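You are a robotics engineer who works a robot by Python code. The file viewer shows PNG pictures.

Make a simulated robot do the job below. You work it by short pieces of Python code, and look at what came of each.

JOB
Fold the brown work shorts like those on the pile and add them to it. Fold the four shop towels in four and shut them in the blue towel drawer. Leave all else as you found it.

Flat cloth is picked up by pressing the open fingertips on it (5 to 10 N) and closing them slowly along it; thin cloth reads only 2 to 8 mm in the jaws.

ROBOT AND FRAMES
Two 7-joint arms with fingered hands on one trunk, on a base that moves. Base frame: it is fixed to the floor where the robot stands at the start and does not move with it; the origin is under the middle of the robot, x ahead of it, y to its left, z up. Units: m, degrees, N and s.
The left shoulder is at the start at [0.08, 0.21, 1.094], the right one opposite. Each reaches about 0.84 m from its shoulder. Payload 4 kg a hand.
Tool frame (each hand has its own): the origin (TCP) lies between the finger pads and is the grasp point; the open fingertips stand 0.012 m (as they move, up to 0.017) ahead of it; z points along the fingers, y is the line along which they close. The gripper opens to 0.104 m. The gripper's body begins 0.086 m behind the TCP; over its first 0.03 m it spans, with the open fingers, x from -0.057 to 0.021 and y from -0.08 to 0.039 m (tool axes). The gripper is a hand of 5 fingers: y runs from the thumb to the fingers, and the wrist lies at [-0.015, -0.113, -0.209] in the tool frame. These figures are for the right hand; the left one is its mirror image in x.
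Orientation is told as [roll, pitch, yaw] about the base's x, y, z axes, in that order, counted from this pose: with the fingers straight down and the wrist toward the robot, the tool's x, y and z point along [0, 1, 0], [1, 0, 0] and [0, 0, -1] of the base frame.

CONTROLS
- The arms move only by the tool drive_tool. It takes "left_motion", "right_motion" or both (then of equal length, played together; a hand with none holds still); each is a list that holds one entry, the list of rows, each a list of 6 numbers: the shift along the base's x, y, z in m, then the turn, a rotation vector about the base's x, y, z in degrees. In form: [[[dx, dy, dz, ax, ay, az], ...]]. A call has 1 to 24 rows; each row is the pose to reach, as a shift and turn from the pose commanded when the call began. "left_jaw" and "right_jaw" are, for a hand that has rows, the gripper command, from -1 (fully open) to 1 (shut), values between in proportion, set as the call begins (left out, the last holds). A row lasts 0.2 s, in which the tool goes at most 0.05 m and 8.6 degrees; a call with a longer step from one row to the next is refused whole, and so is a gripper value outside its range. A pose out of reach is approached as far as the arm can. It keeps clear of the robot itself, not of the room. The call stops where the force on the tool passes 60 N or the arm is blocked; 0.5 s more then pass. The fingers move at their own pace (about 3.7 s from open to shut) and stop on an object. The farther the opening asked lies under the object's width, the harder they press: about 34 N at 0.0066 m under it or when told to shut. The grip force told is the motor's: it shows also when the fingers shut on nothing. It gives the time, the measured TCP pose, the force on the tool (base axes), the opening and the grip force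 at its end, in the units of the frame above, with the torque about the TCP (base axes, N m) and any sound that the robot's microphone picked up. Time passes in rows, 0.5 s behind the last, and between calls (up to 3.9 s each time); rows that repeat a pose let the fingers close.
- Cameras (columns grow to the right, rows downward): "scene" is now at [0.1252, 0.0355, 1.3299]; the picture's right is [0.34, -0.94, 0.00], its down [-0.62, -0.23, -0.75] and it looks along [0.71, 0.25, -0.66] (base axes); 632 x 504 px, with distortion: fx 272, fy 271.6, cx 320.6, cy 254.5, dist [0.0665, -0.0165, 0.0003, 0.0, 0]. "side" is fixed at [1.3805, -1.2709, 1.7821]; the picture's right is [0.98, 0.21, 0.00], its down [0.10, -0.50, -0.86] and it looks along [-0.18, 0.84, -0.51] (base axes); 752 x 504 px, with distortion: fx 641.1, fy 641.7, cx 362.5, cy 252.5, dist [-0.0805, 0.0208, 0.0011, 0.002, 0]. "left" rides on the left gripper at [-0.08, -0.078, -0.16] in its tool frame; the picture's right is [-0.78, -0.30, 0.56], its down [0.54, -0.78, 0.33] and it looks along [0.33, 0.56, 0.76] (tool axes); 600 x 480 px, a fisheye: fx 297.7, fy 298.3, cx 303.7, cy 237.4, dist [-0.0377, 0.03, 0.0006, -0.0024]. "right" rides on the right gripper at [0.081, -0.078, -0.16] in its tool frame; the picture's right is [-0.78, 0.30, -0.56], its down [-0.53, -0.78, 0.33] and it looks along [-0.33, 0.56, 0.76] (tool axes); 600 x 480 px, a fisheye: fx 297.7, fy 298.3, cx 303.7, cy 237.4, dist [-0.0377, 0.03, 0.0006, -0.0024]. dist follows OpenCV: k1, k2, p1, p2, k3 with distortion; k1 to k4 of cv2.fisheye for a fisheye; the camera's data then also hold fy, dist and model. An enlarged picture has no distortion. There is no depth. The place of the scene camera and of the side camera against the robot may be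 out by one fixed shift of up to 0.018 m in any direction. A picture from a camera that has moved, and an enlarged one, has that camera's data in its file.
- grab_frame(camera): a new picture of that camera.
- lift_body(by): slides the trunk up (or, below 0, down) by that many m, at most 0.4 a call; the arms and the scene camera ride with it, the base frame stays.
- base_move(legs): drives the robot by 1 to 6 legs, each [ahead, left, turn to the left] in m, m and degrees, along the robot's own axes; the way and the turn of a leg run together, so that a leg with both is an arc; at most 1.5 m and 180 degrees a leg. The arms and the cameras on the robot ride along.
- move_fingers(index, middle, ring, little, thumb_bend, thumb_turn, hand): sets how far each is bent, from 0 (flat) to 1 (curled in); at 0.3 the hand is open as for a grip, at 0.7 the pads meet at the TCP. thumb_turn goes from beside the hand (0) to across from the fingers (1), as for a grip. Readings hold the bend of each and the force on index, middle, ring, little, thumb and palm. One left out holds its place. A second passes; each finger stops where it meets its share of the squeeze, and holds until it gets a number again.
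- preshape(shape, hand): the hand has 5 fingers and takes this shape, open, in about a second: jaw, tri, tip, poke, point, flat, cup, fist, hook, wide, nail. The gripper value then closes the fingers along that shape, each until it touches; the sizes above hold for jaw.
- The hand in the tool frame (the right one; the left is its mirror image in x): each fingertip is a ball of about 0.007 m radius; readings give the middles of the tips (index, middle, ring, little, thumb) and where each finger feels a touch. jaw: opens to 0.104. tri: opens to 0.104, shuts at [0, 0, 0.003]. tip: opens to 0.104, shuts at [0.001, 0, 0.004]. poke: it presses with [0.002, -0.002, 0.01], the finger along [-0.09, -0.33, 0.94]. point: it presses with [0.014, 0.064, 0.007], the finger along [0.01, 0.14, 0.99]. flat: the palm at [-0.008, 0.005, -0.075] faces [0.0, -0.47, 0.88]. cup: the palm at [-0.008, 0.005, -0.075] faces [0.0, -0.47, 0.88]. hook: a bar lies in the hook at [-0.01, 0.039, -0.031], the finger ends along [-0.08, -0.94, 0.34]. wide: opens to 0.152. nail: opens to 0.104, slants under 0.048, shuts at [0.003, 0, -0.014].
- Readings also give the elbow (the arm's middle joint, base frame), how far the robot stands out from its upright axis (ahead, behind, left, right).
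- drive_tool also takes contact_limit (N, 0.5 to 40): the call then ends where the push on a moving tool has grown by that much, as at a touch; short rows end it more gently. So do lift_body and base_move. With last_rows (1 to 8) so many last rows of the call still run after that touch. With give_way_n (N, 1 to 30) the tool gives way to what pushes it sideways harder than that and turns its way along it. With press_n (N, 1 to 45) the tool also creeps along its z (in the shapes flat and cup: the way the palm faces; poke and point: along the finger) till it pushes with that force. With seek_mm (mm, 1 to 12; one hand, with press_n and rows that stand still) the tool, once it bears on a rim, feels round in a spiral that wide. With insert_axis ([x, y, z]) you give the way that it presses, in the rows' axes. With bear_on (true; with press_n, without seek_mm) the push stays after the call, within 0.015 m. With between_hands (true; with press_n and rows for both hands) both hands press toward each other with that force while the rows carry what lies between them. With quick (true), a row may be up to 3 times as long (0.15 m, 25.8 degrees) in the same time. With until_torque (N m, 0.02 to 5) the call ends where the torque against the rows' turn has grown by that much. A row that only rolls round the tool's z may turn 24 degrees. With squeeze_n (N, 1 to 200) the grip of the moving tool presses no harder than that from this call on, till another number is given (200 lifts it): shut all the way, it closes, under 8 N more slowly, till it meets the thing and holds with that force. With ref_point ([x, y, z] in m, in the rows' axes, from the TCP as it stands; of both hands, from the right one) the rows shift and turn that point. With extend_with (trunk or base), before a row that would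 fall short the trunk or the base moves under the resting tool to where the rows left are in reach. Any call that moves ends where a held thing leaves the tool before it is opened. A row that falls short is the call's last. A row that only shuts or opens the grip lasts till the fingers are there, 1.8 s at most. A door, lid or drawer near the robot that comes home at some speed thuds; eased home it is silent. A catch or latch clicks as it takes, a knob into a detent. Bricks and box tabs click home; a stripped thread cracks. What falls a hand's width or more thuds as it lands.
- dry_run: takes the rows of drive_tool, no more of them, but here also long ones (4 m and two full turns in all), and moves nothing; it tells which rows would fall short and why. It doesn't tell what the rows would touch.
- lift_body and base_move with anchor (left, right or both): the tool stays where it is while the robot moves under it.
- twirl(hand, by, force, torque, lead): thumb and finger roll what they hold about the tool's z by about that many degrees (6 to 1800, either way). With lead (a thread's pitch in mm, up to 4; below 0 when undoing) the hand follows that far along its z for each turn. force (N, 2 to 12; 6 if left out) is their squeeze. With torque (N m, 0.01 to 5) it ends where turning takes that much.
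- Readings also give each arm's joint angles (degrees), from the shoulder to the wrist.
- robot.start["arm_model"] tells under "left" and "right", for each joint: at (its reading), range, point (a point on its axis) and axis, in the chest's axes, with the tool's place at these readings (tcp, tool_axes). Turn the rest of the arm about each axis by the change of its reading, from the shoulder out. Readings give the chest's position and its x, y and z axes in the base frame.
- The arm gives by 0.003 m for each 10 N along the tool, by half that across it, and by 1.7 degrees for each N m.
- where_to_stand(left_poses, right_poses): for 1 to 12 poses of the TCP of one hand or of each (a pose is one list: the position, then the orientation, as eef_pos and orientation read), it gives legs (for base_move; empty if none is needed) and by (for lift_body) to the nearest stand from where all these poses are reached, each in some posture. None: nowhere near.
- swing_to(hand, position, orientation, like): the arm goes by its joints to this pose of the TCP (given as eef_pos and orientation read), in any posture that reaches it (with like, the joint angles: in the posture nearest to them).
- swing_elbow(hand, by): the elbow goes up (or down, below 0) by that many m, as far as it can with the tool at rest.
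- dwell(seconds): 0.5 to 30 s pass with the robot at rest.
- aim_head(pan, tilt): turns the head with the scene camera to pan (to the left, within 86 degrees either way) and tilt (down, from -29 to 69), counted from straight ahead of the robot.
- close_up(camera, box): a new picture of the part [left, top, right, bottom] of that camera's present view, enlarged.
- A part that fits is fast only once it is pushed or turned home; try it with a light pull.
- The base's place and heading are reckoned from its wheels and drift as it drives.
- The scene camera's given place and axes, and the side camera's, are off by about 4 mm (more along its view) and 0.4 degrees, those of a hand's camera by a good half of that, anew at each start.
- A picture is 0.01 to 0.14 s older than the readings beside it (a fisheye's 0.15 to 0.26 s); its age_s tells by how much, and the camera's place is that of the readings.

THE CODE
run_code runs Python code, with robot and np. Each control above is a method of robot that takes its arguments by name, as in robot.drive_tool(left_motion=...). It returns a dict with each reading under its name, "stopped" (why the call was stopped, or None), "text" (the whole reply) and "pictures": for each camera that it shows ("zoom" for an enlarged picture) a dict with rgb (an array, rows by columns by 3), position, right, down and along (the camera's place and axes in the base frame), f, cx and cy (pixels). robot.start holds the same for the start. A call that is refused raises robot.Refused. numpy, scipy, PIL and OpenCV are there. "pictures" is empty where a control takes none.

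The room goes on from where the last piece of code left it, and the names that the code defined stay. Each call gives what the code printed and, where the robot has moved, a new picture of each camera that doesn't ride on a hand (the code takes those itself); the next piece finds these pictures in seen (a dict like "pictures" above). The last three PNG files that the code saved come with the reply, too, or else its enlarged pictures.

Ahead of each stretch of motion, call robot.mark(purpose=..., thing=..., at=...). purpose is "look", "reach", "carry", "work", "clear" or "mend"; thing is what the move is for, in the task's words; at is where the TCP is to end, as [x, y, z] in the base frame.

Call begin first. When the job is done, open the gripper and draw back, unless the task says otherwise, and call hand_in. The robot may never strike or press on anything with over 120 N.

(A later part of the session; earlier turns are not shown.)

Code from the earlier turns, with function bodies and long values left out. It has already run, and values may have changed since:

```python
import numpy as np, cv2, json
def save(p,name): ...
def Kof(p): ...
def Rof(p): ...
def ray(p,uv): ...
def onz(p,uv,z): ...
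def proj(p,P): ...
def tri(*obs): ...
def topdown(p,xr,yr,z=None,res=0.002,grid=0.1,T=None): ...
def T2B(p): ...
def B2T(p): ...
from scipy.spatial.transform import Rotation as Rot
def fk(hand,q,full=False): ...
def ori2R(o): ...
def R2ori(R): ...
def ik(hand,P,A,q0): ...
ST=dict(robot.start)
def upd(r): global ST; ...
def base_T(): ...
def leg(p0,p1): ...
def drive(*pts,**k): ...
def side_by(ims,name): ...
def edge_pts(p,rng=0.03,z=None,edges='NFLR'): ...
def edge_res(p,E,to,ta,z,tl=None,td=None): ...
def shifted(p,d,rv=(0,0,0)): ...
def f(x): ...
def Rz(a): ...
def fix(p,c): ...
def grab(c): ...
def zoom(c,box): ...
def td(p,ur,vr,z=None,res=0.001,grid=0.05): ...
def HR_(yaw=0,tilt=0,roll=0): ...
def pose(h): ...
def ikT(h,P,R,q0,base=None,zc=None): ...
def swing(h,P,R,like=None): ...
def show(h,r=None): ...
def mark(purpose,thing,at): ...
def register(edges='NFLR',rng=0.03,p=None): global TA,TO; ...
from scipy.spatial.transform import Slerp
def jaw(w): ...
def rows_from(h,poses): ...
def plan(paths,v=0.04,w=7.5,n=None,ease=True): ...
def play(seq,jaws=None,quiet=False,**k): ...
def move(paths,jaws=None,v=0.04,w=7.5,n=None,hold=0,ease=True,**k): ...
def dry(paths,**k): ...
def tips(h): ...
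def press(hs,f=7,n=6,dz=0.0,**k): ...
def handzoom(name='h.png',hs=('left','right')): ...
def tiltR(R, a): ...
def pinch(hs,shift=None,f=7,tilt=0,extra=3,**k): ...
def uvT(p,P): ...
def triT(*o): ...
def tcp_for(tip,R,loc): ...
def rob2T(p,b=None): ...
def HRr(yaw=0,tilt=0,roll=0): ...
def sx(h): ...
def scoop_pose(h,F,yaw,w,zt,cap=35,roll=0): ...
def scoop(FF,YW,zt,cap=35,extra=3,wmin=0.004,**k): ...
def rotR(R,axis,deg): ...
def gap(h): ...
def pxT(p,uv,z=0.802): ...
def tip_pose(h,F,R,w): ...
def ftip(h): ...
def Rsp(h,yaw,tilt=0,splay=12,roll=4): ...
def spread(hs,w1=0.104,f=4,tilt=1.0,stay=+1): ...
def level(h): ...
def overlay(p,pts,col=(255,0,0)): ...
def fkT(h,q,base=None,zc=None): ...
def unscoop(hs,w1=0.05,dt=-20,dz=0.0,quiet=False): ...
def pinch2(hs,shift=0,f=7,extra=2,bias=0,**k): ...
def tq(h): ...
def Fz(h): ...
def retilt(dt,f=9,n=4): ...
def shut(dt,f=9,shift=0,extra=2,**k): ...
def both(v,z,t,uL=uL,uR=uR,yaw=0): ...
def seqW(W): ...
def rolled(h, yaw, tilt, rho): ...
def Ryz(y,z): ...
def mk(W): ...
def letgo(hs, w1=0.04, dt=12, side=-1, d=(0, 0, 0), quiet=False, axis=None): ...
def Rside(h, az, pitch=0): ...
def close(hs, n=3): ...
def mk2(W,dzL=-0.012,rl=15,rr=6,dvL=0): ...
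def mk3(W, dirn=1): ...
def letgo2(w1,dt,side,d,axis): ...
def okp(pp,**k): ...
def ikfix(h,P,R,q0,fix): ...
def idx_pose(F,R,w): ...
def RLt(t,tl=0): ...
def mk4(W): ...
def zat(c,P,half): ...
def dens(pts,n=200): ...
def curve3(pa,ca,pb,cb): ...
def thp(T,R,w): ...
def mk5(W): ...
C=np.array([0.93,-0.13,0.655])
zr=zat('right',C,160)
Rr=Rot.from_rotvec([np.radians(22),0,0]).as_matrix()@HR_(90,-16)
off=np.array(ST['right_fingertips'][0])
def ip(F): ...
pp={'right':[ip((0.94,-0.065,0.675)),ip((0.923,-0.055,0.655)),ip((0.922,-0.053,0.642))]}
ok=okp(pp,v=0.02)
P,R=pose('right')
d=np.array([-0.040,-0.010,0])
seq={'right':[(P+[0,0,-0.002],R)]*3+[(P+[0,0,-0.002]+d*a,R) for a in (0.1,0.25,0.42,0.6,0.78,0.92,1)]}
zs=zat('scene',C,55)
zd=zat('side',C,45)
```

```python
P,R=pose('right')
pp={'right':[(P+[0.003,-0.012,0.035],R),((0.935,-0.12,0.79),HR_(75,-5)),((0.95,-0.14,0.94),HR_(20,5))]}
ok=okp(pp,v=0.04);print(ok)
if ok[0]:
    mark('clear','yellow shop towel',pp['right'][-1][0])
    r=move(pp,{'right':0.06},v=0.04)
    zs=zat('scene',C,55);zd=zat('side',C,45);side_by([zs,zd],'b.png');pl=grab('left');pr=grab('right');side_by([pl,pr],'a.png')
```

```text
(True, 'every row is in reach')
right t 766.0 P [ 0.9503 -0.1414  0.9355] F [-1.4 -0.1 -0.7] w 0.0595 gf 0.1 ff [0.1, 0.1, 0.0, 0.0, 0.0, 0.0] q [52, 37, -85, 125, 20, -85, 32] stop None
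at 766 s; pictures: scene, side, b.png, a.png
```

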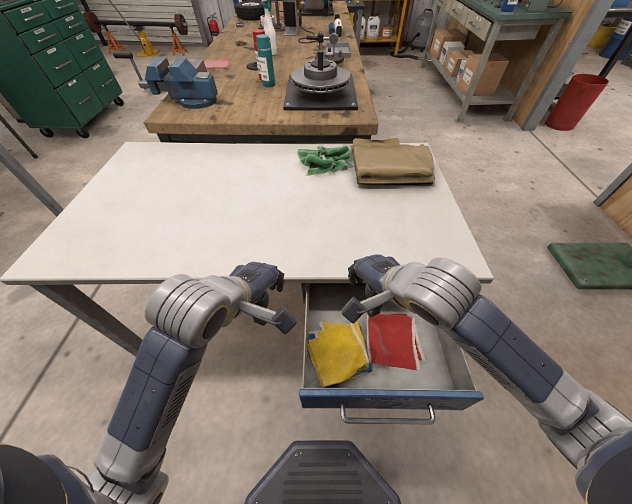

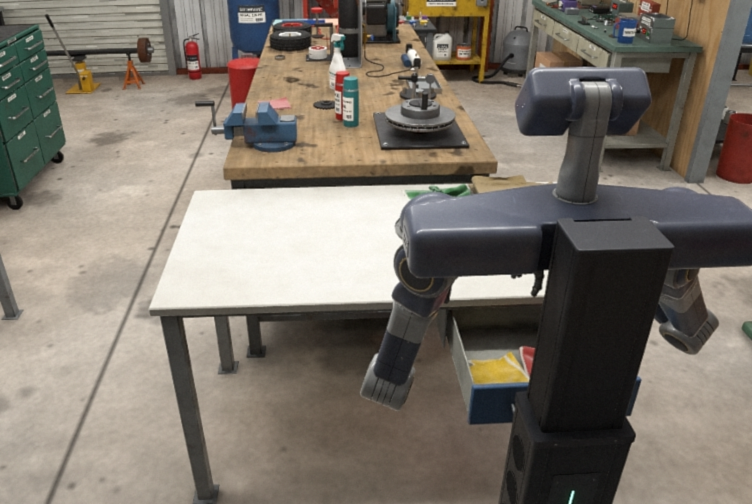

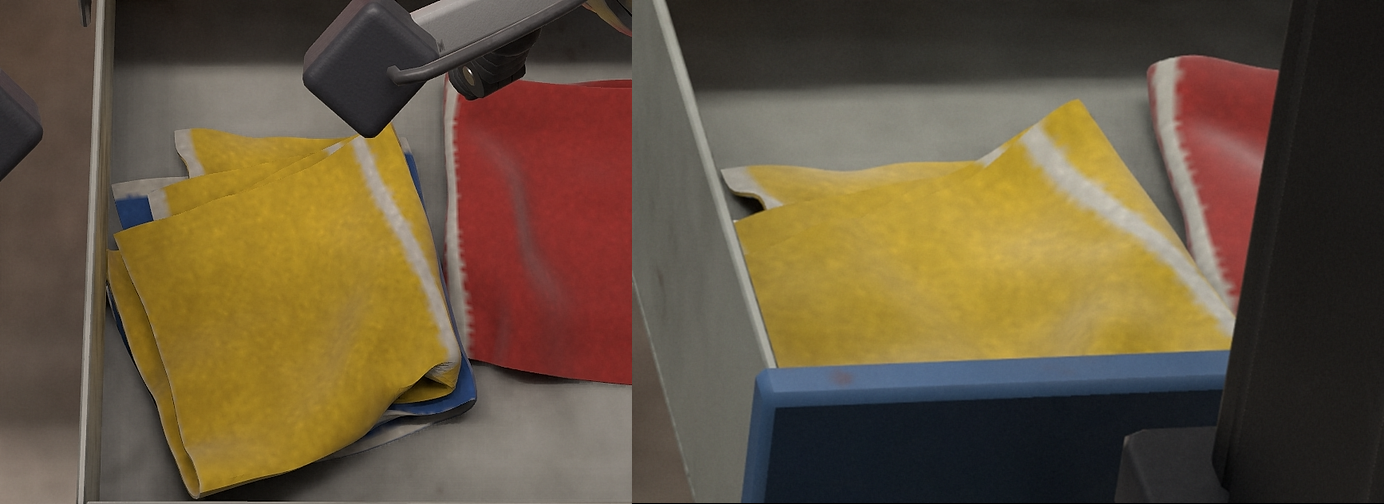

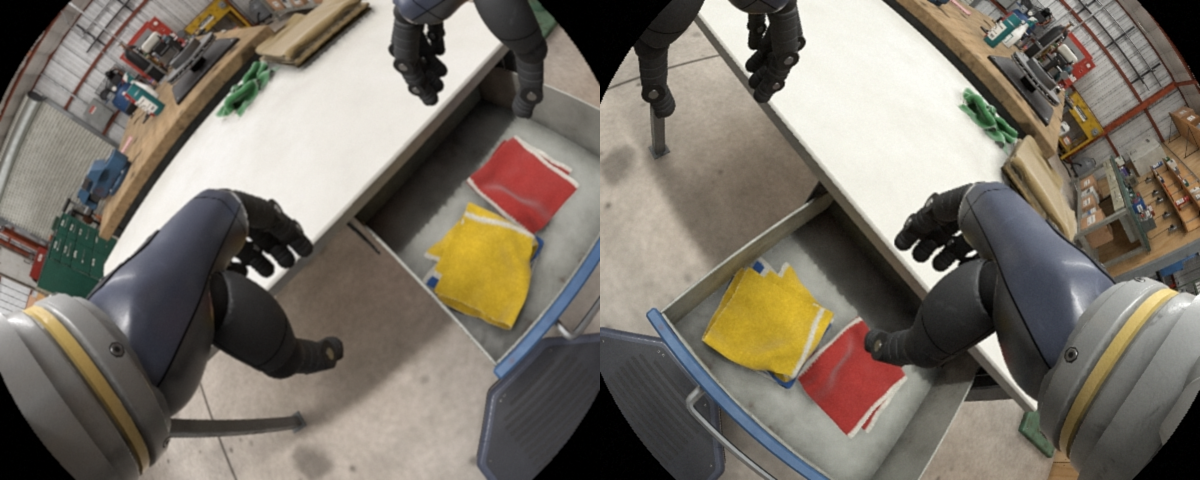

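```python
C=np.array([0.87,0.61,0.81])
zs=zat('scene',C,45);zd=zat('side',C,48);save(zs,'a.png');save(zd,'b.png')
td(zs,(0.72,1.04),(0.44,0.76),z=0.812,res=0.0005).save('c.png')
```

```text
at 766 s; pictures: a.png, b.png, c.png
```

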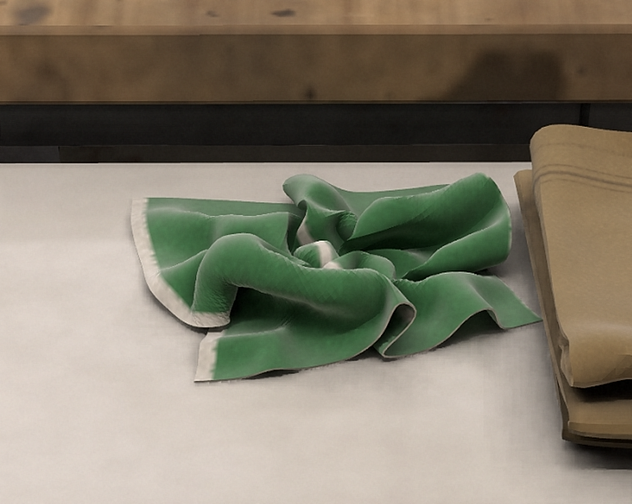

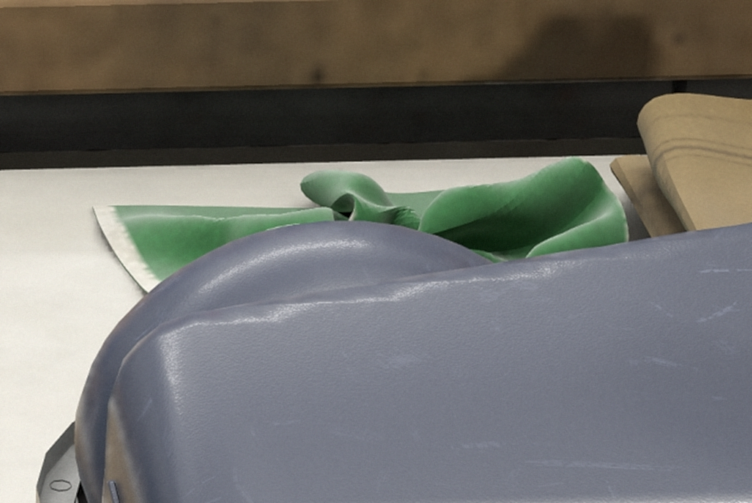

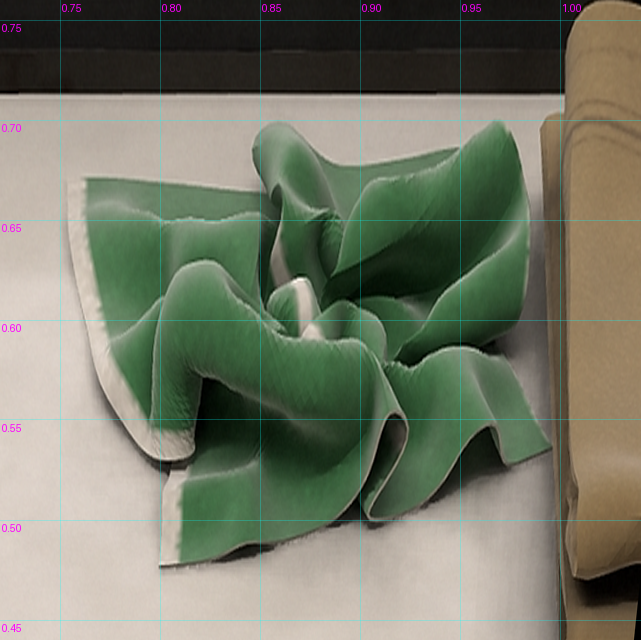

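```python
print(B2T(np.array(ST['left_elbow'])),B2T(np.array(ST['right_elbow'])))
mark('reach','green shop towel',(0.58,0.27,0.94))
r=drive((0.68,-0.47,90),(0.68,-0.13,90));register()
show('left');show('right')
C=np.array([0.87,0.59,0.81])
zs=zat('scene',C,58);zd=zat('side',C,48);save(zs,'a.png');save(zd,'b.png')
zl=zat('left',C,75);zr=zat('right',C,85);side_by([zl,zr],'c.png')
```

```text
[ 0.591  -0.4525  0.92  ] [ 1.2308 -0.3833  0.972 ]
base [[0.085, 0.188, -0.036], [0.34, 0.0, 0.0]] [ 0.6779 -0.1252 90.2362] None
reg [-0.0027  0.006 ] 0.08849083637847083 {'N': 0, 'F': 62, 'L': 25, 'R': 15} 0.0007614383859059215
reg [ 0.0002 -0.0003] -0.0037811123727418887 {'N': 25, 'F': 62, 'L': 26, 'R': 17} 0.0006245332954045724
left t 770.2 P [0.5687 0.2625 0.9401] F [-0.4  0.5  0.3] w 0.0585 gf 0.1 ff [0.1, 0.0, 0.1, 0.0, 0.0, 0.1] q [52, 14, -74, 131, 6, -92, 13] stop None
right t 770.2 P [0.7587 0.281  0.9354] F [ 0.3 -0.8 -1.4] w 0.0595 gf 0.0 ff [0.0, 0.1, 0.1, 0.1, 0.0, 0.0] q [52, 37, -85, 125, 20, -85, 32] stop None
at 770 s; pictures: scene, side, a.png, b.png, c.png
```

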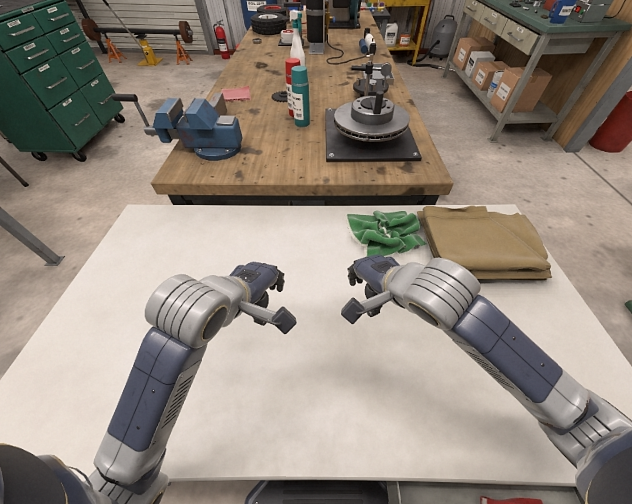

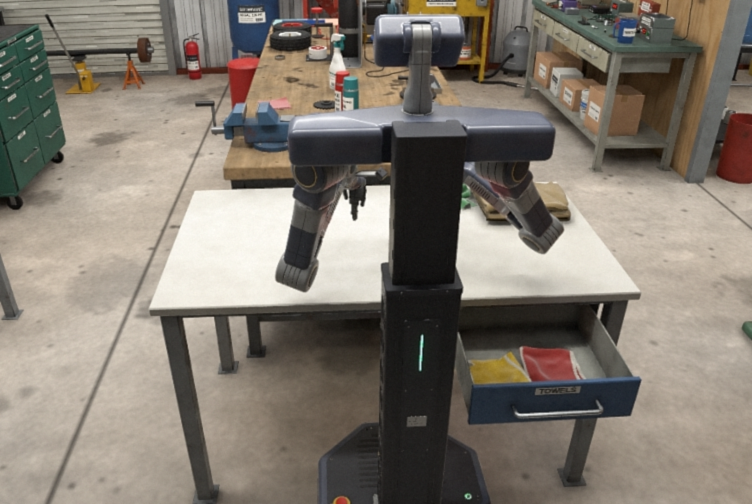

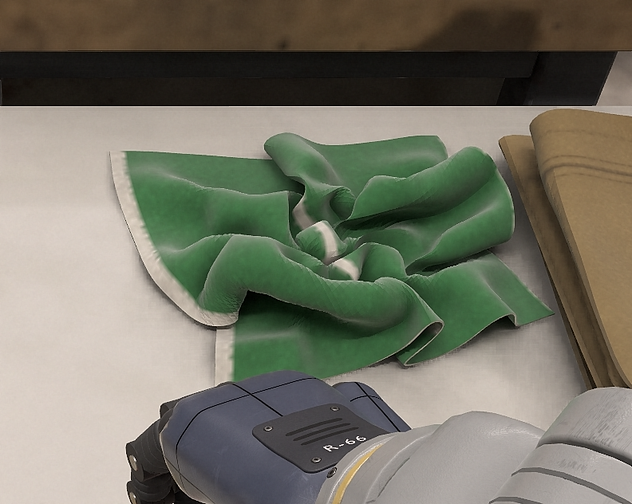

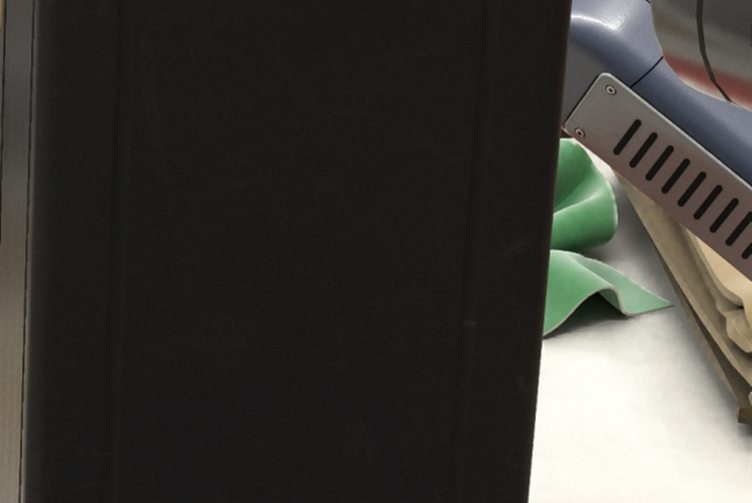

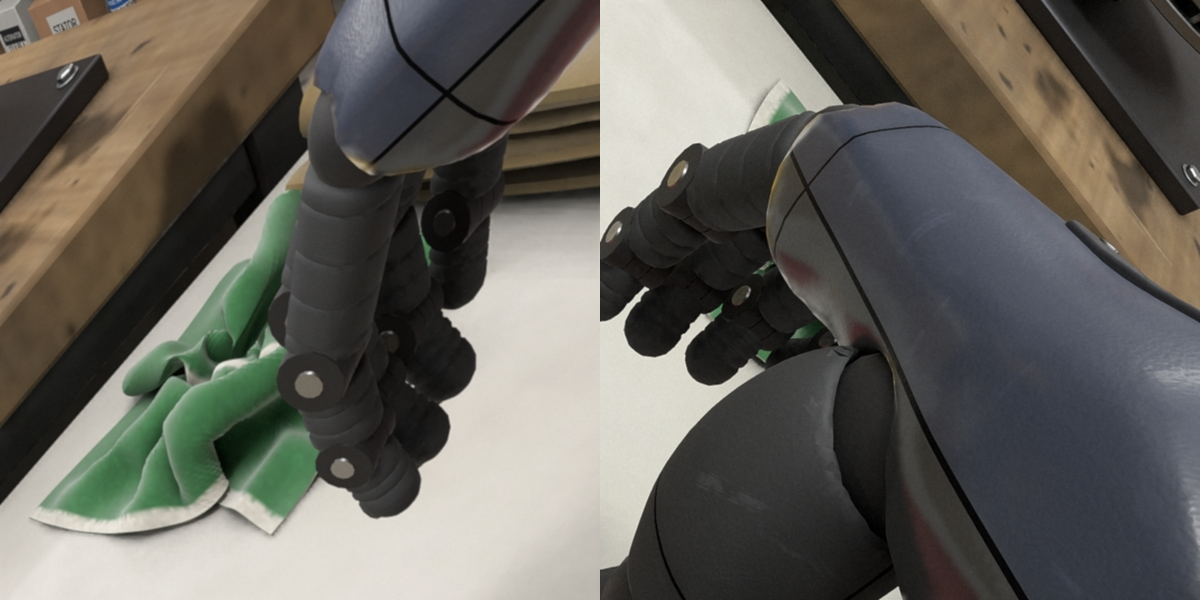

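```python
print('corner (left cam, table)',pxT(zl,(272,534),0.802))
print('loop front',triT((zs,(238,318)),(zl,(227,480))))
print('loop low',triT((zs,(216,327)),(zl,(215,503))))
print('pleat top',triT((zs,(236,238)),(zl,(172,410))))
print('far-left corner',triT((zs,(110,152)),(zl,(30,518))))
print('near edge',pxT(zl,(315,478),0.803),pxT(zs,(330,377),0.803),pxT(zs,(400,352),0.803))
print('hem',pxT(zs,(216,380),0.803),pxT(zs,(216,332),0.803),pxT(zl,(222,503),0.803))
print('right corner',pxT(zs,(554,314),0.803),triT((zs,(554,314)),(zd,(672,305))))
td(zs,(0.72,1.04),(0.44,0.76),z=0.804,res=0.0005).save('c.png')
```

```text
corner (left cam, table) [0.7954 0.4848 0.802 ]
loop front (array([0.8183, 0.5514, 0.7975]), array([0.001, 0.001]))
loop low (array([0.8051, 0.5472, 0.7953]), array([0.0003, 0.0003]))
pleat top (array([0.8135, 0.5662, 0.8462]), array([0.0023, 0.0023]))
far-left corner (array([0.7522, 0.6976, 0.7938]), array([0.0003, 0.0003]))
near edge [0.8294 0.489  0.803 ] [0.8624 0.5041 0.803 ] [0.904  0.5222 0.803 ]
hem [0.7996 0.5019 0.803 ] [0.803 0.537 0.803] [0.8017 0.532  0.803 ]
right corner [0.9965 0.5508 0.803 ] (array([0.9958, 0.5511, 0.8022]), array([0.001, 0.001]))
at 770 s; pictures: c.png
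```

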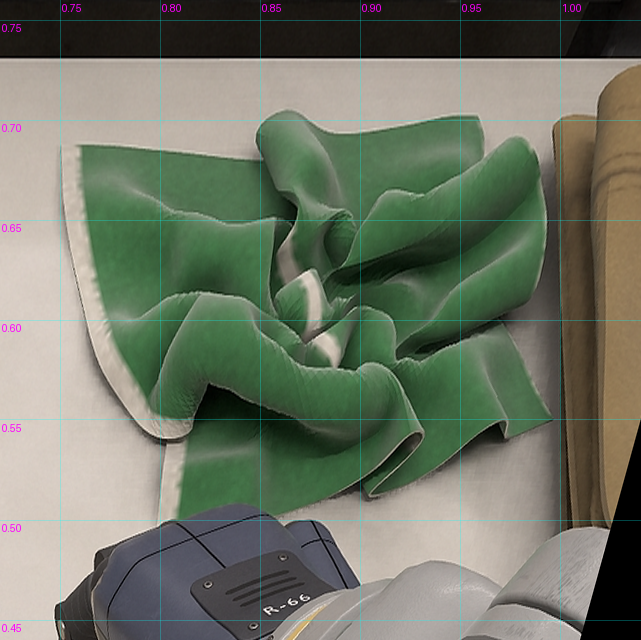

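```python
RL=HR_(10,0.5);G=np.array([0.8170,0.5075,0.819])
pp={'left':[((0.68,0.38,0.92),HR_(0,5)),((0.805,0.495,0.865),HR_(9,2)),(G,RL)],
    'right':[((0.90,0.27,0.935),HR_(18,5)),((0.985,0.29,0.93),HR_(18,3)),((0.99,0.30,0.925),HR_(18,3))]}
ok=okp(pp,v=0.04);print(ok)
if ok[0]:
    mark('reach','green shop towel',G)
    r=move(pp,{'left':0.034,'right':0.034},v=0.04)
    print(tips('left'))
    zl=zat('left',G,90);zr=zat('right',G,70);side_by([zl,zr],'a.png')
```

```text
(True, 'every row is in reach')
left t 773.5 P [0.8177 0.5081 0.8185] F [-0.4  0.1  0.6] w 0.0312 gf 0.0 ff [0.0, 0.0, 0.0, 0.1, 0.0, 0.1] q [-38, 71, -46, 2, 10, -52, 67] stop None
right t 773.5 P [0.9908 0.3002 0.9244] F [ 0.1 -1.7  0.8] w 0.033 gf 0.0 ff [0.0, 0.1, 0.0, 0.0, 0.0, 0.0] q [93, 49, -82, 113, 58, -71, -8] stop None
[[0.82   0.5325 0.8149]
 [0.8025 0.5297 0.8143]
 [0.7871 0.5267 0.8197]
 [0.7707 0.5277 0.8313]
 [0.8218 0.4841 0.8155]]
at 774 s; pictures: scene, side, a.png
```

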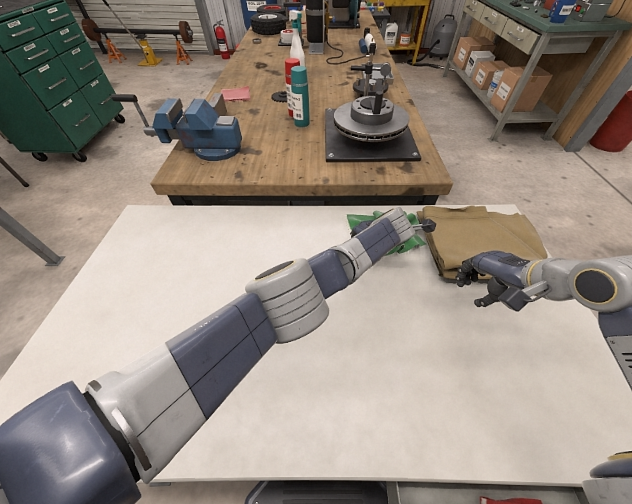

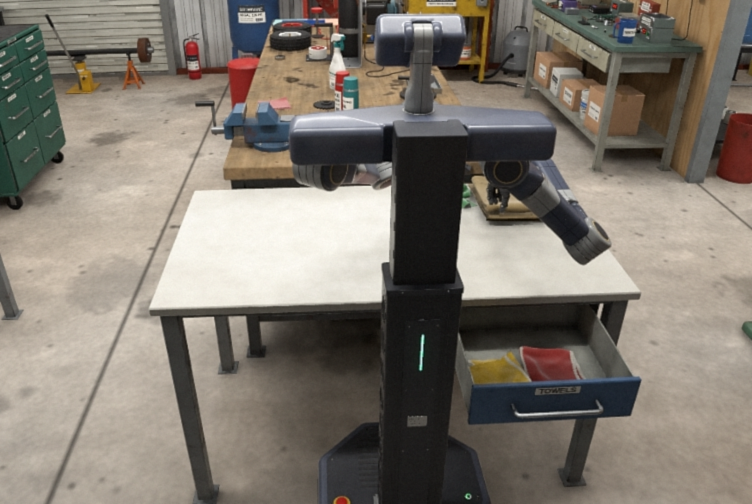

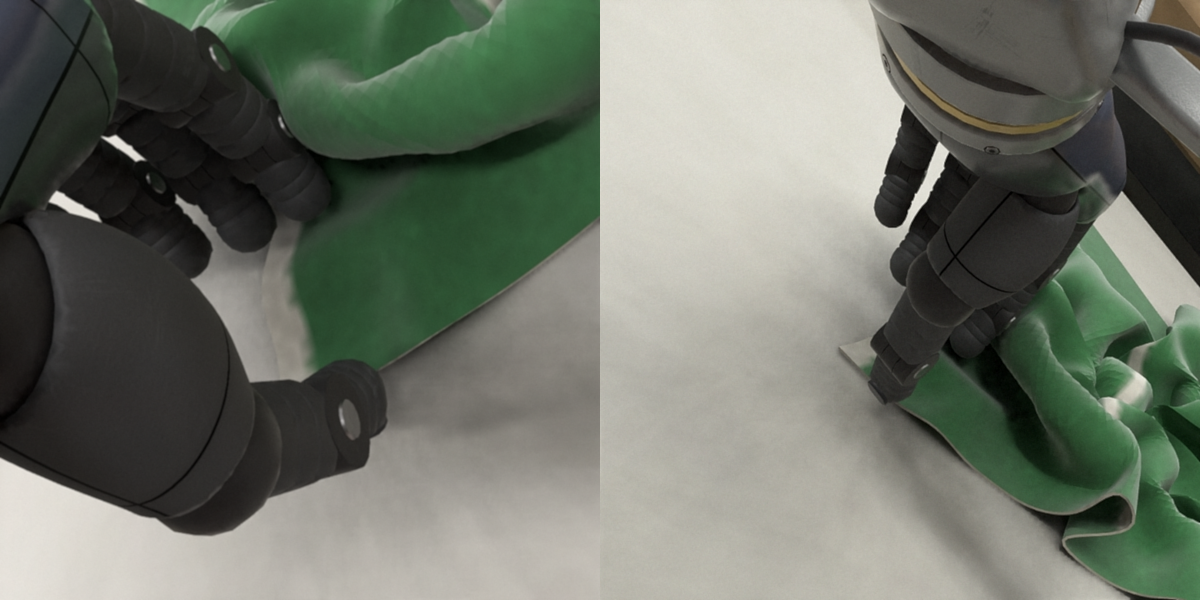

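```python
P,R=pose('left');print(ST['chest position'])
r_=robot.dry_run(left_motion=[rows_from('left',[(P+[0.003,0,-0.012],R)])]);print(r_['text'][:400])
```

```text
[1.2283, -0.0044, 1.2131]
left hand would fall short: row 1 (row 1: joint 4 at its end (1 is at the shoulder); short by 0.01 m and 0.0 degrees; the last pose is in reach with the trunk moved by -0.05 m; with extend_with the robot looks for a place from which the rows are in reach)
left fingertips at the last pose, as now bent (base frame): [[1.166, 0.672, 0.803], [1.15, 0.665, 0.803], [1.136, 0.657, 0.807], [1.121, 0.652,
at 774 s; pictures: scene, side
```

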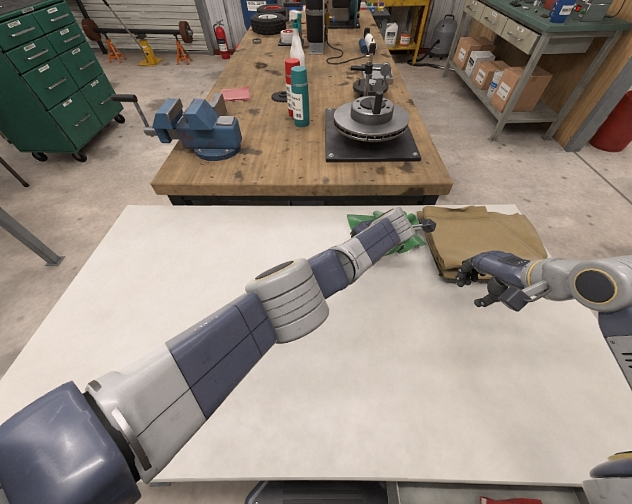

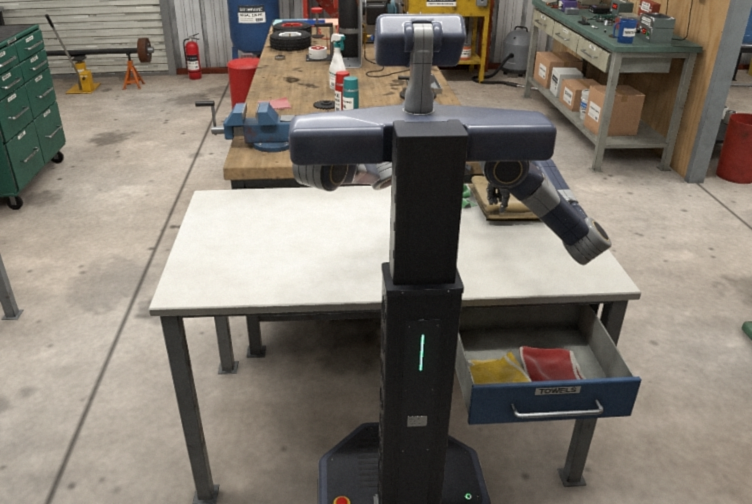

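```python
mark('reach','green shop towel',G)
r=upd(robot.base_move(legs=[[0.035,0,0]],anchor='both'));print(r['stopped'],base_T());show('left');show('right')
zl=zat('left',G,90);print('edge',[np.round(pxT(zl,uv,0.802),4) for uv in [(392,364),(480,308),(598,220)]]);save(zl,'a.png');print(tips('left'))
```

```text
None [ 0.6736 -0.0983 90.4515]
left t 775.1 P [0.8169 0.5074 0.8192] F [-0.9  0.8  0.5] w 0.0312 gf 0.0 ff [0.1, 0.0, 0.0, 0.0, 0.0, 0.0] q [-30, 62, -49, 28, 6, -66, 72] stop None
right t 775.1 P [0.9909 0.3001 0.9252] F [-0.3  0.7  0. ] w 0.033 gf 0.1 ff [0.0, 0.1, 0.0, 0.0, 0.1, 0.1] q [103, 47, -87, 119, 59, -72, -10] stop None
edge [array([0.8265, 0.4891, 0.802 ]), array([0.8489, 0.4946, 0.802 ]), array([0.8774, 0.5039, 0.802 ])]
[[0.8192 0.5318 0.8156]
 [0.8017 0.5291 0.815 ]
 [0.7863 0.5261 0.8204]
 [0.7699 0.5271 0.832 ]
 [0.821  0.4834 0.8162]]
at 775 s; pictures: scene, side, a.png
```

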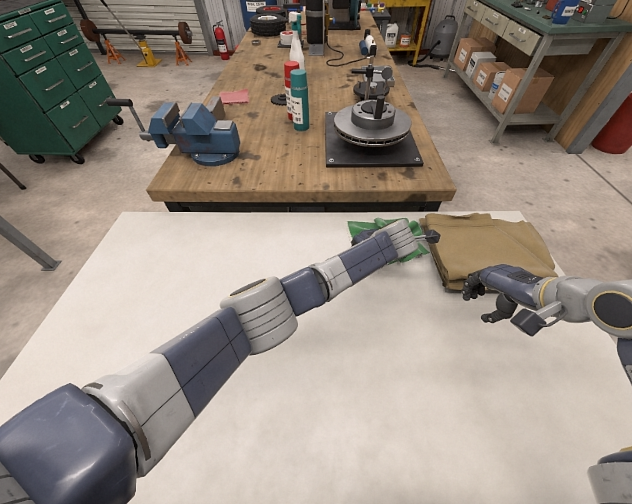

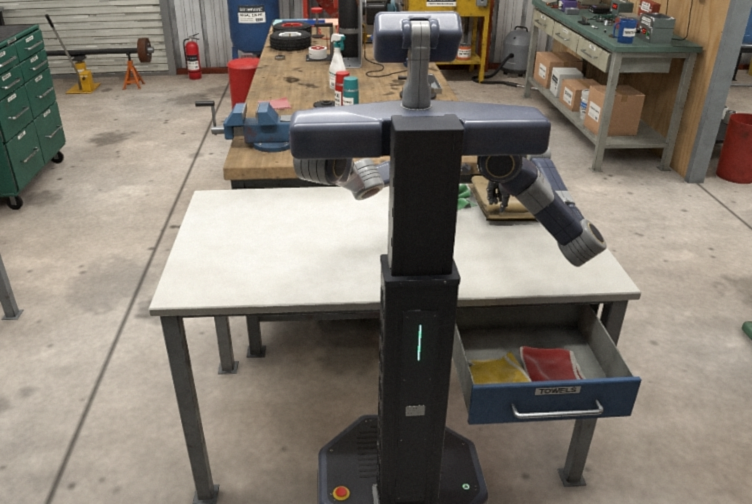

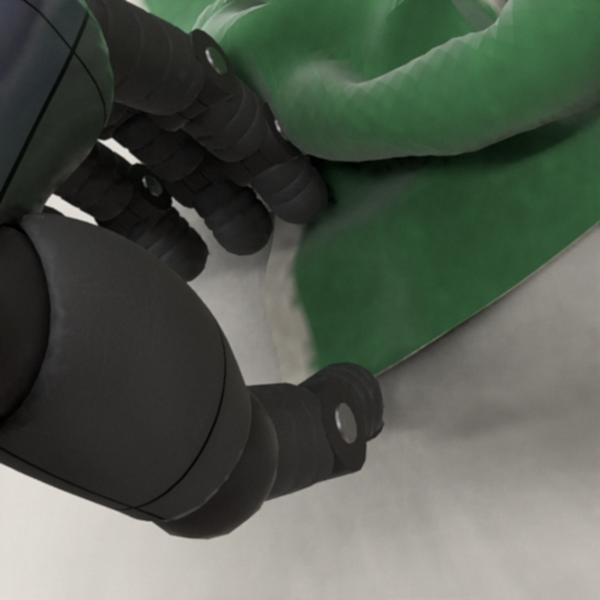

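```python
P,R=pose('left');t0=tq('left')
mark('work','green shop towel',P+[0.005,-0.001,-0.008])
r=play({'left':[(P+np.array([0.005,-0.001,-0.006])*min(1,(i+1)/2),R) for i in range(6)]},press_n=7)
print(t0,tq('left'),Fz('left'));print(tips('left'))
zl=zat('left',G,90);save(zl,'a.png')
```

```text
left t 776.6 P [0.8221 0.5075 0.8121] F [-1.2 -0.1  6.5] w 0.0351 gf 0.0 ff [0.0, 0.1, 0.0, 0.1, 3.0, 0.1] q [-32, 62, -49, 24, 6, -64, 72] stop None
0.20151023927150977 0.09826242499930311 6.5
[[0.8238 0.5325 0.8087]
 [0.807  0.5292 0.808 ]
 [0.7916 0.5262 0.8133]
 [0.7752 0.5272 0.8249]
 [0.8275 0.4837 0.8091]]
at 777 s; pictures: scene, side, a.png
```

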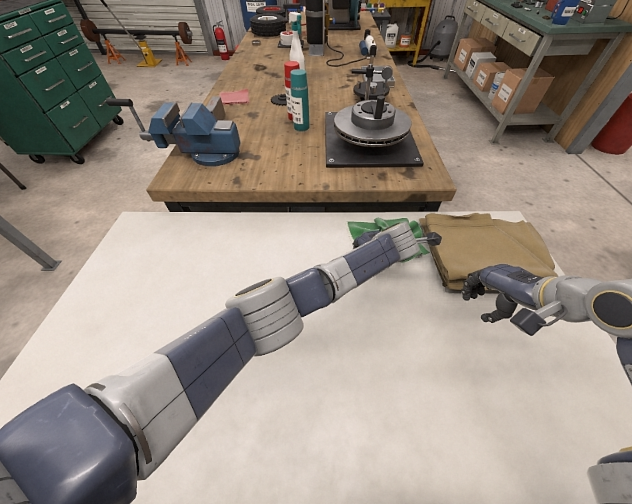

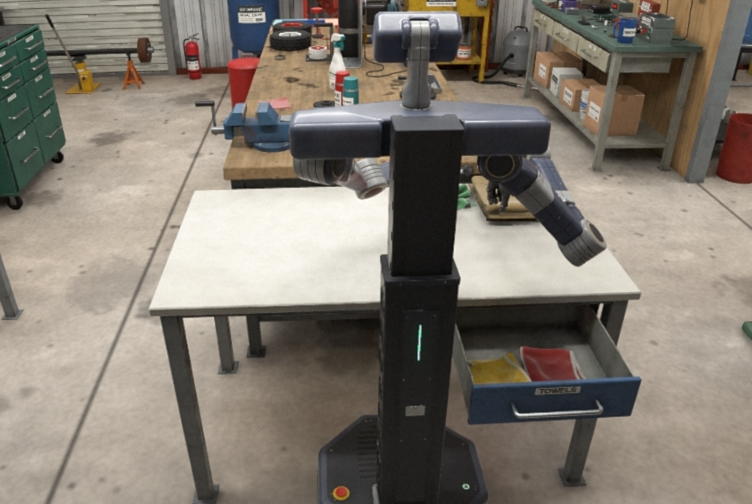

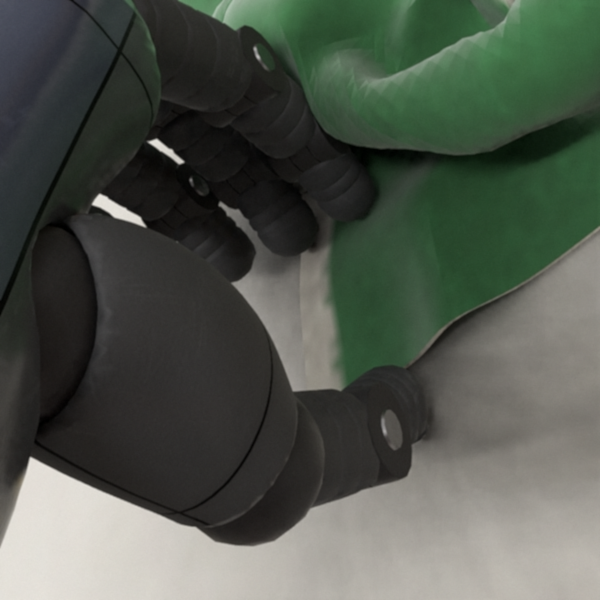

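```python
r=shut({'left':0},7,shift=-1)
P=pose('left')[0];zl=zat('left',P,80);zr=zat('right',P,50);side_by([zl,zr],'a.png');print(tips('left'))
```

```text
left t 778.9 P [0.8253 0.493  0.8123] F [-1.2  2.4  7. ] w 0.0 gf 33.4 ff [0.1, 0.1, 0.1, 0.0, 0.0, 0.0] q [-31, 60, -49, 30, 5, -67, 74] stop None
{'left': (0.0025, -0.0006)}
[[0.831  0.4952 0.808 ]
 [0.8149 0.4892 0.8093]
 [0.799  0.4875 0.8121]
 [0.7827 0.4872 0.8264]
 [0.8241 0.4914 0.8113]]
at 779 s; pictures: scene, side, a.png
```

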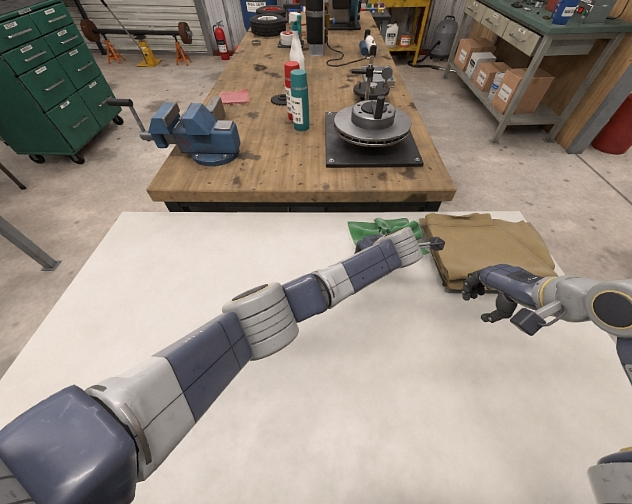

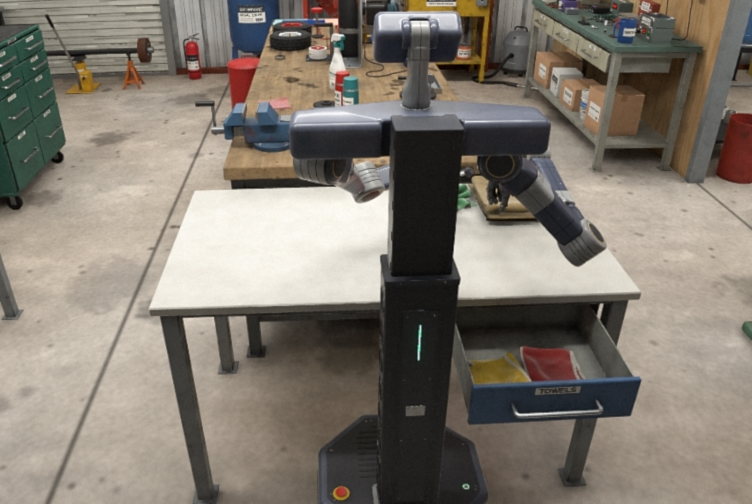

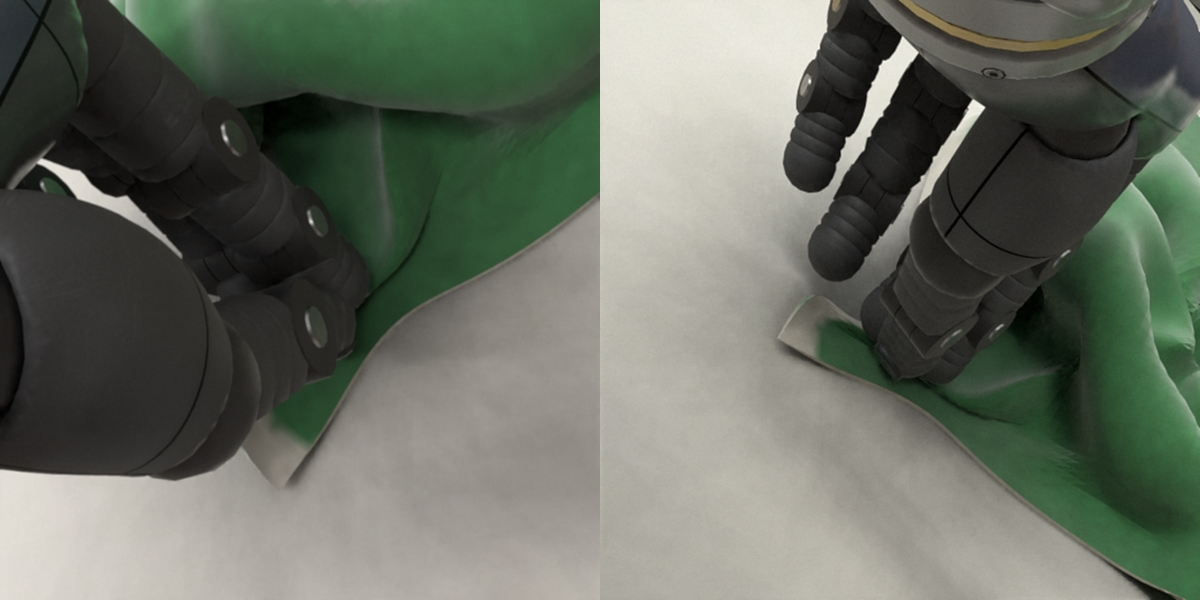

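```python
print('corner',triT((zl,(284,489)),(zr,(177,338))))
for uv in [(284,489),(325,430),(365,365),(400,318),(470,280),(598,192)]: print(uv,np.round(pxT(zl,uv,0.803),4))
for uv in [(177,338),(240,372),(300,392),(350,435),(420,495)]: print(uv,np.round(pxT(zr,uv,0.803),4))
print('hem',np.round(pxT(zr,(212,294),0.806),4))
print('overhang',np.round(pxT(zl,(300,95),0.825),4),np.round(pxT(zl,(400,110),0.825),4))
zl2=zat('left',P+[0.02,0.02,0],140);save(zl2,'a.png')
```

```text
corner (array([0.8074, 0.461 , 0.8014]), array([0.0009, 0.0009]))
(284, 489) [0.8095 0.4605 0.803 ]
(325, 430) [0.8202 0.4685 0.803 ]
(365, 365) [0.831  0.4776 0.803 ]
(400, 318) [0.8399 0.4839 0.803 ]
(470, 280) [0.855  0.4862 0.803 ]
(598, 192) [0.8814 0.4934 0.803 ]
(177, 338) [0.8072 0.4602 0.803 ]
(240, 372) [0.8208 0.4687 0.803 ]
(300, 392) [0.8316 0.4801 0.803 ]
(350, 435) [0.8469 0.4836 0.803 ]
(420, 495) [0.8688 0.4887 0.803 ]
hem [0.8019 0.4762 0.806 ]
overhang [0.8397 0.5232 0.825 ] [0.8586 0.5114 0.825 ]
at 779 s; pictures: a.png
```

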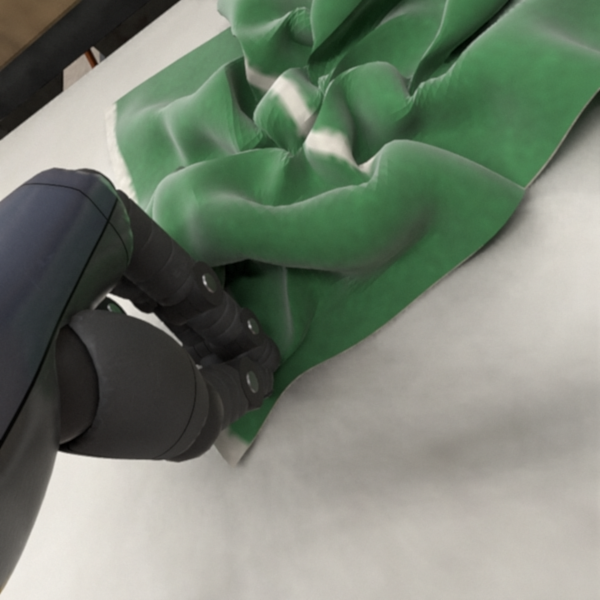

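```python
P,R=pose('left')
mark('work','green shop towel',P+[-0.003,-0.003,0.025])
r=move({'left':[(P+[-0.003,-0.003,0.025],R)]},v=0.012)
P=pose('left')[0];zl=zat('left',P,90);zr=zat('right',P,55);side_by([zl,zr],'a.png');print(gap('left'))
```

```text
left t 780.3 P [0.8215 0.489  0.8329] F [-0.6 -0.5  0.2] w 0.0 gf 13.4 ff [0.0, 0.0, 0.0, 0.0, 0.0, 0.0] q [-29, 60, -49, 36, 5, -72, 72] stop None
(0.0096, 0.0044)
at 780 s; pictures: scene, side, a.png
```

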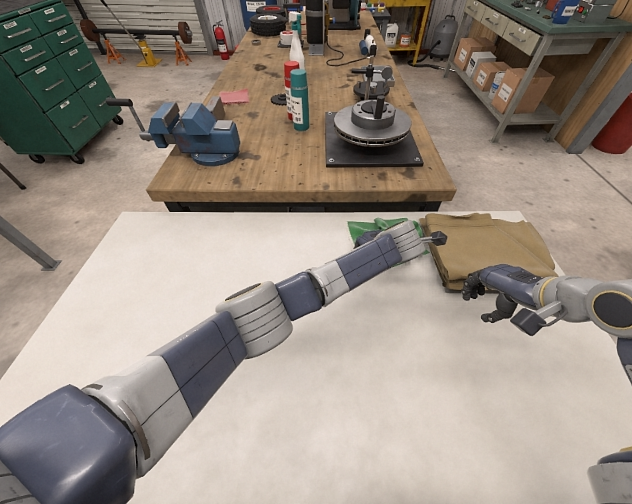

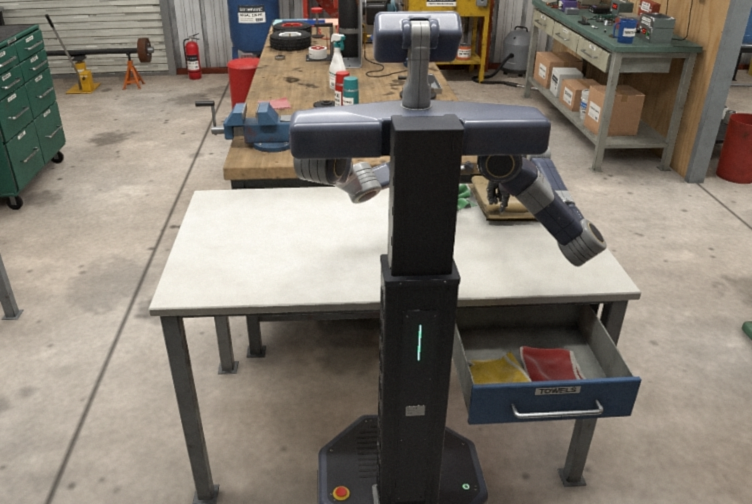

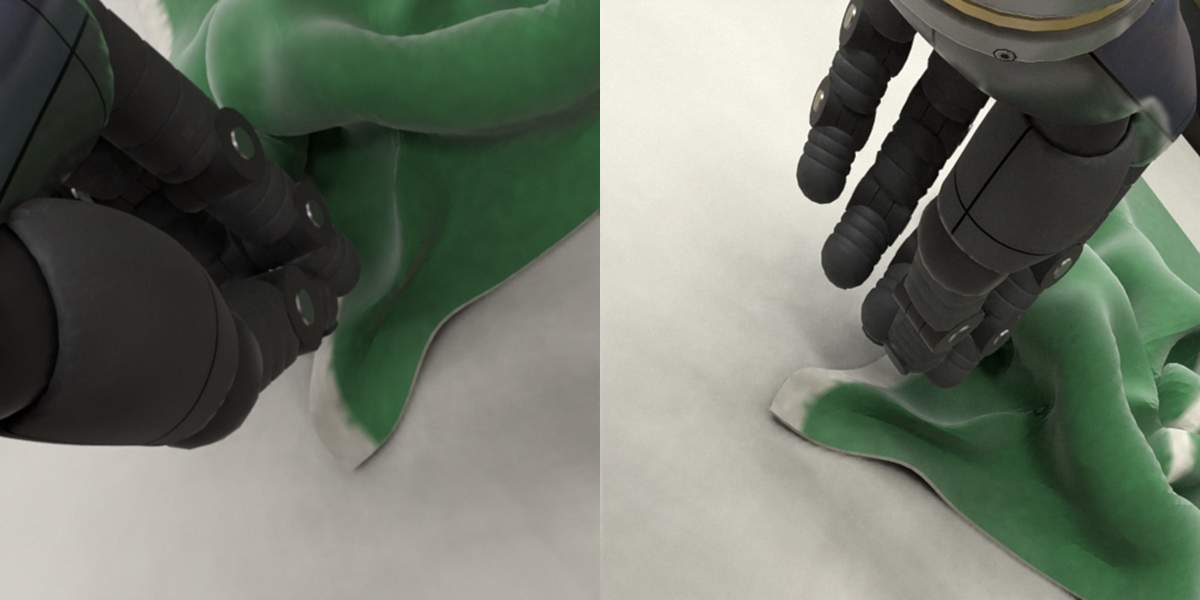

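```python
print('corner',triT((zl,(355,470)),(zr,(170,410))))
curve3(zr,[(215,446),(270,458),(315,470),(350,510),(420,560)],zl,[(355,470),(385,440),(410,400),(425,350),(442,320),(500,280),(598,212)])
curve3(zr,[(200,370),(250,368),(285,360)],zl,[(355,470),(320,440),(309,400),(314,355),(330,320)])
def tdd(p,ur,vr,z,res): return td(p,ur,vr,z=z,res=res)
side_by([td(zl,(0.77,0.92),(0.43,0.58),z=0.805,res=0.0003),td(zr,(0.77,0.92),(0.43,0.58),z=0.805,res=0.0003)],'a.png')
```

```text
corner (array([0.809 , 0.4541, 0.8026]), array([0.0011, 0.0011]))
(215, 446) [392. 429.] [0.8204 0.4608 0.8002] 0.0001
(270, 458) [418. 375.] [0.8313 0.4697 0.8042] 0.0
(315, 470) [441. 321.] [0.8402 0.4792 0.805 ] 0.0
(350, 510) [495. 283.] [0.8528 0.4853 0.7992] 0.0
(420, 560) [581. 224.] [0.876  0.4907 0.8022] 0.0
(200, 370) [310. 402.] [0.8022 0.4709 0.8047] 0.0003
(250, 368) [319. 435.] [0.8202 0.4571 0.8326] 0.0
(285, 360) [319. 435.] [0.828  0.4546 0.8457] 0.0
at 780 s; pictures: a.png
```

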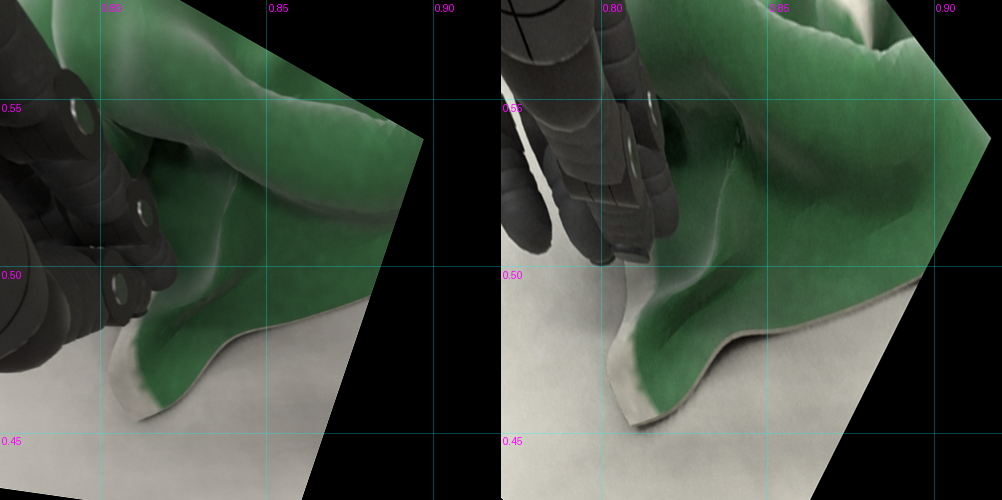

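```python
RL=HR_(3,1.2);G=np.array([0.8225,0.4965,0.8165])
P,R=pose('left')
seq={'left':[(P+(G-P)*np.array([a,a,b]),Slerp([0,1],Rot.from_matrix([R,RL]))(a).as_matrix()) for a,b in [(0.2,0.05),(0.4,0.15),(0.6,0.3),(0.8,0.45),(0.9,0.6),(1,0.75),(1,0.9),(1,1)]]}
mark('mend','green shop towel',G)
r=play(seq,{'left':0.038});t0=tq('left')
r=press(['left'],9,n=5,dz=-0.003);print(t0,tq('left'));print(tips('left'))
P=pose('left')[0];zl=zat('left',P,90);zr=zat('right',P,55);side_by([zl,zr],'a.png')
```

```text
left t 782.4 P [0.8224 0.4968 0.8168] F [-0.4  1.6  0.3] w 0.0374 gf 0.0 ff [0.0, 0.0, 0.0, 0.1, 0.1, 0.0] q [-27, 58, -49, 36, 6, -65, 66] stop None
left t 783.6 P [0.8237 0.4974 0.8125] F [-0.6 -1.4  9.4] w 0.0393 gf 0.0 ff [0.1, 0.0, 0.0, 0.0, 0.1, 0.1] q [-28, 58, -49, 34, 6, -63, 66] stop None
0.402438336643451 0.3991456998671106
[[0.8283 0.5236 0.8088]
 [0.8119 0.5224 0.809 ]
 [0.7945 0.5222 0.8131]
 [0.7792 0.5229 0.8251]
 [0.8241 0.4709 0.8096]]
at 784 s; pictures: scene, side, a.png
```

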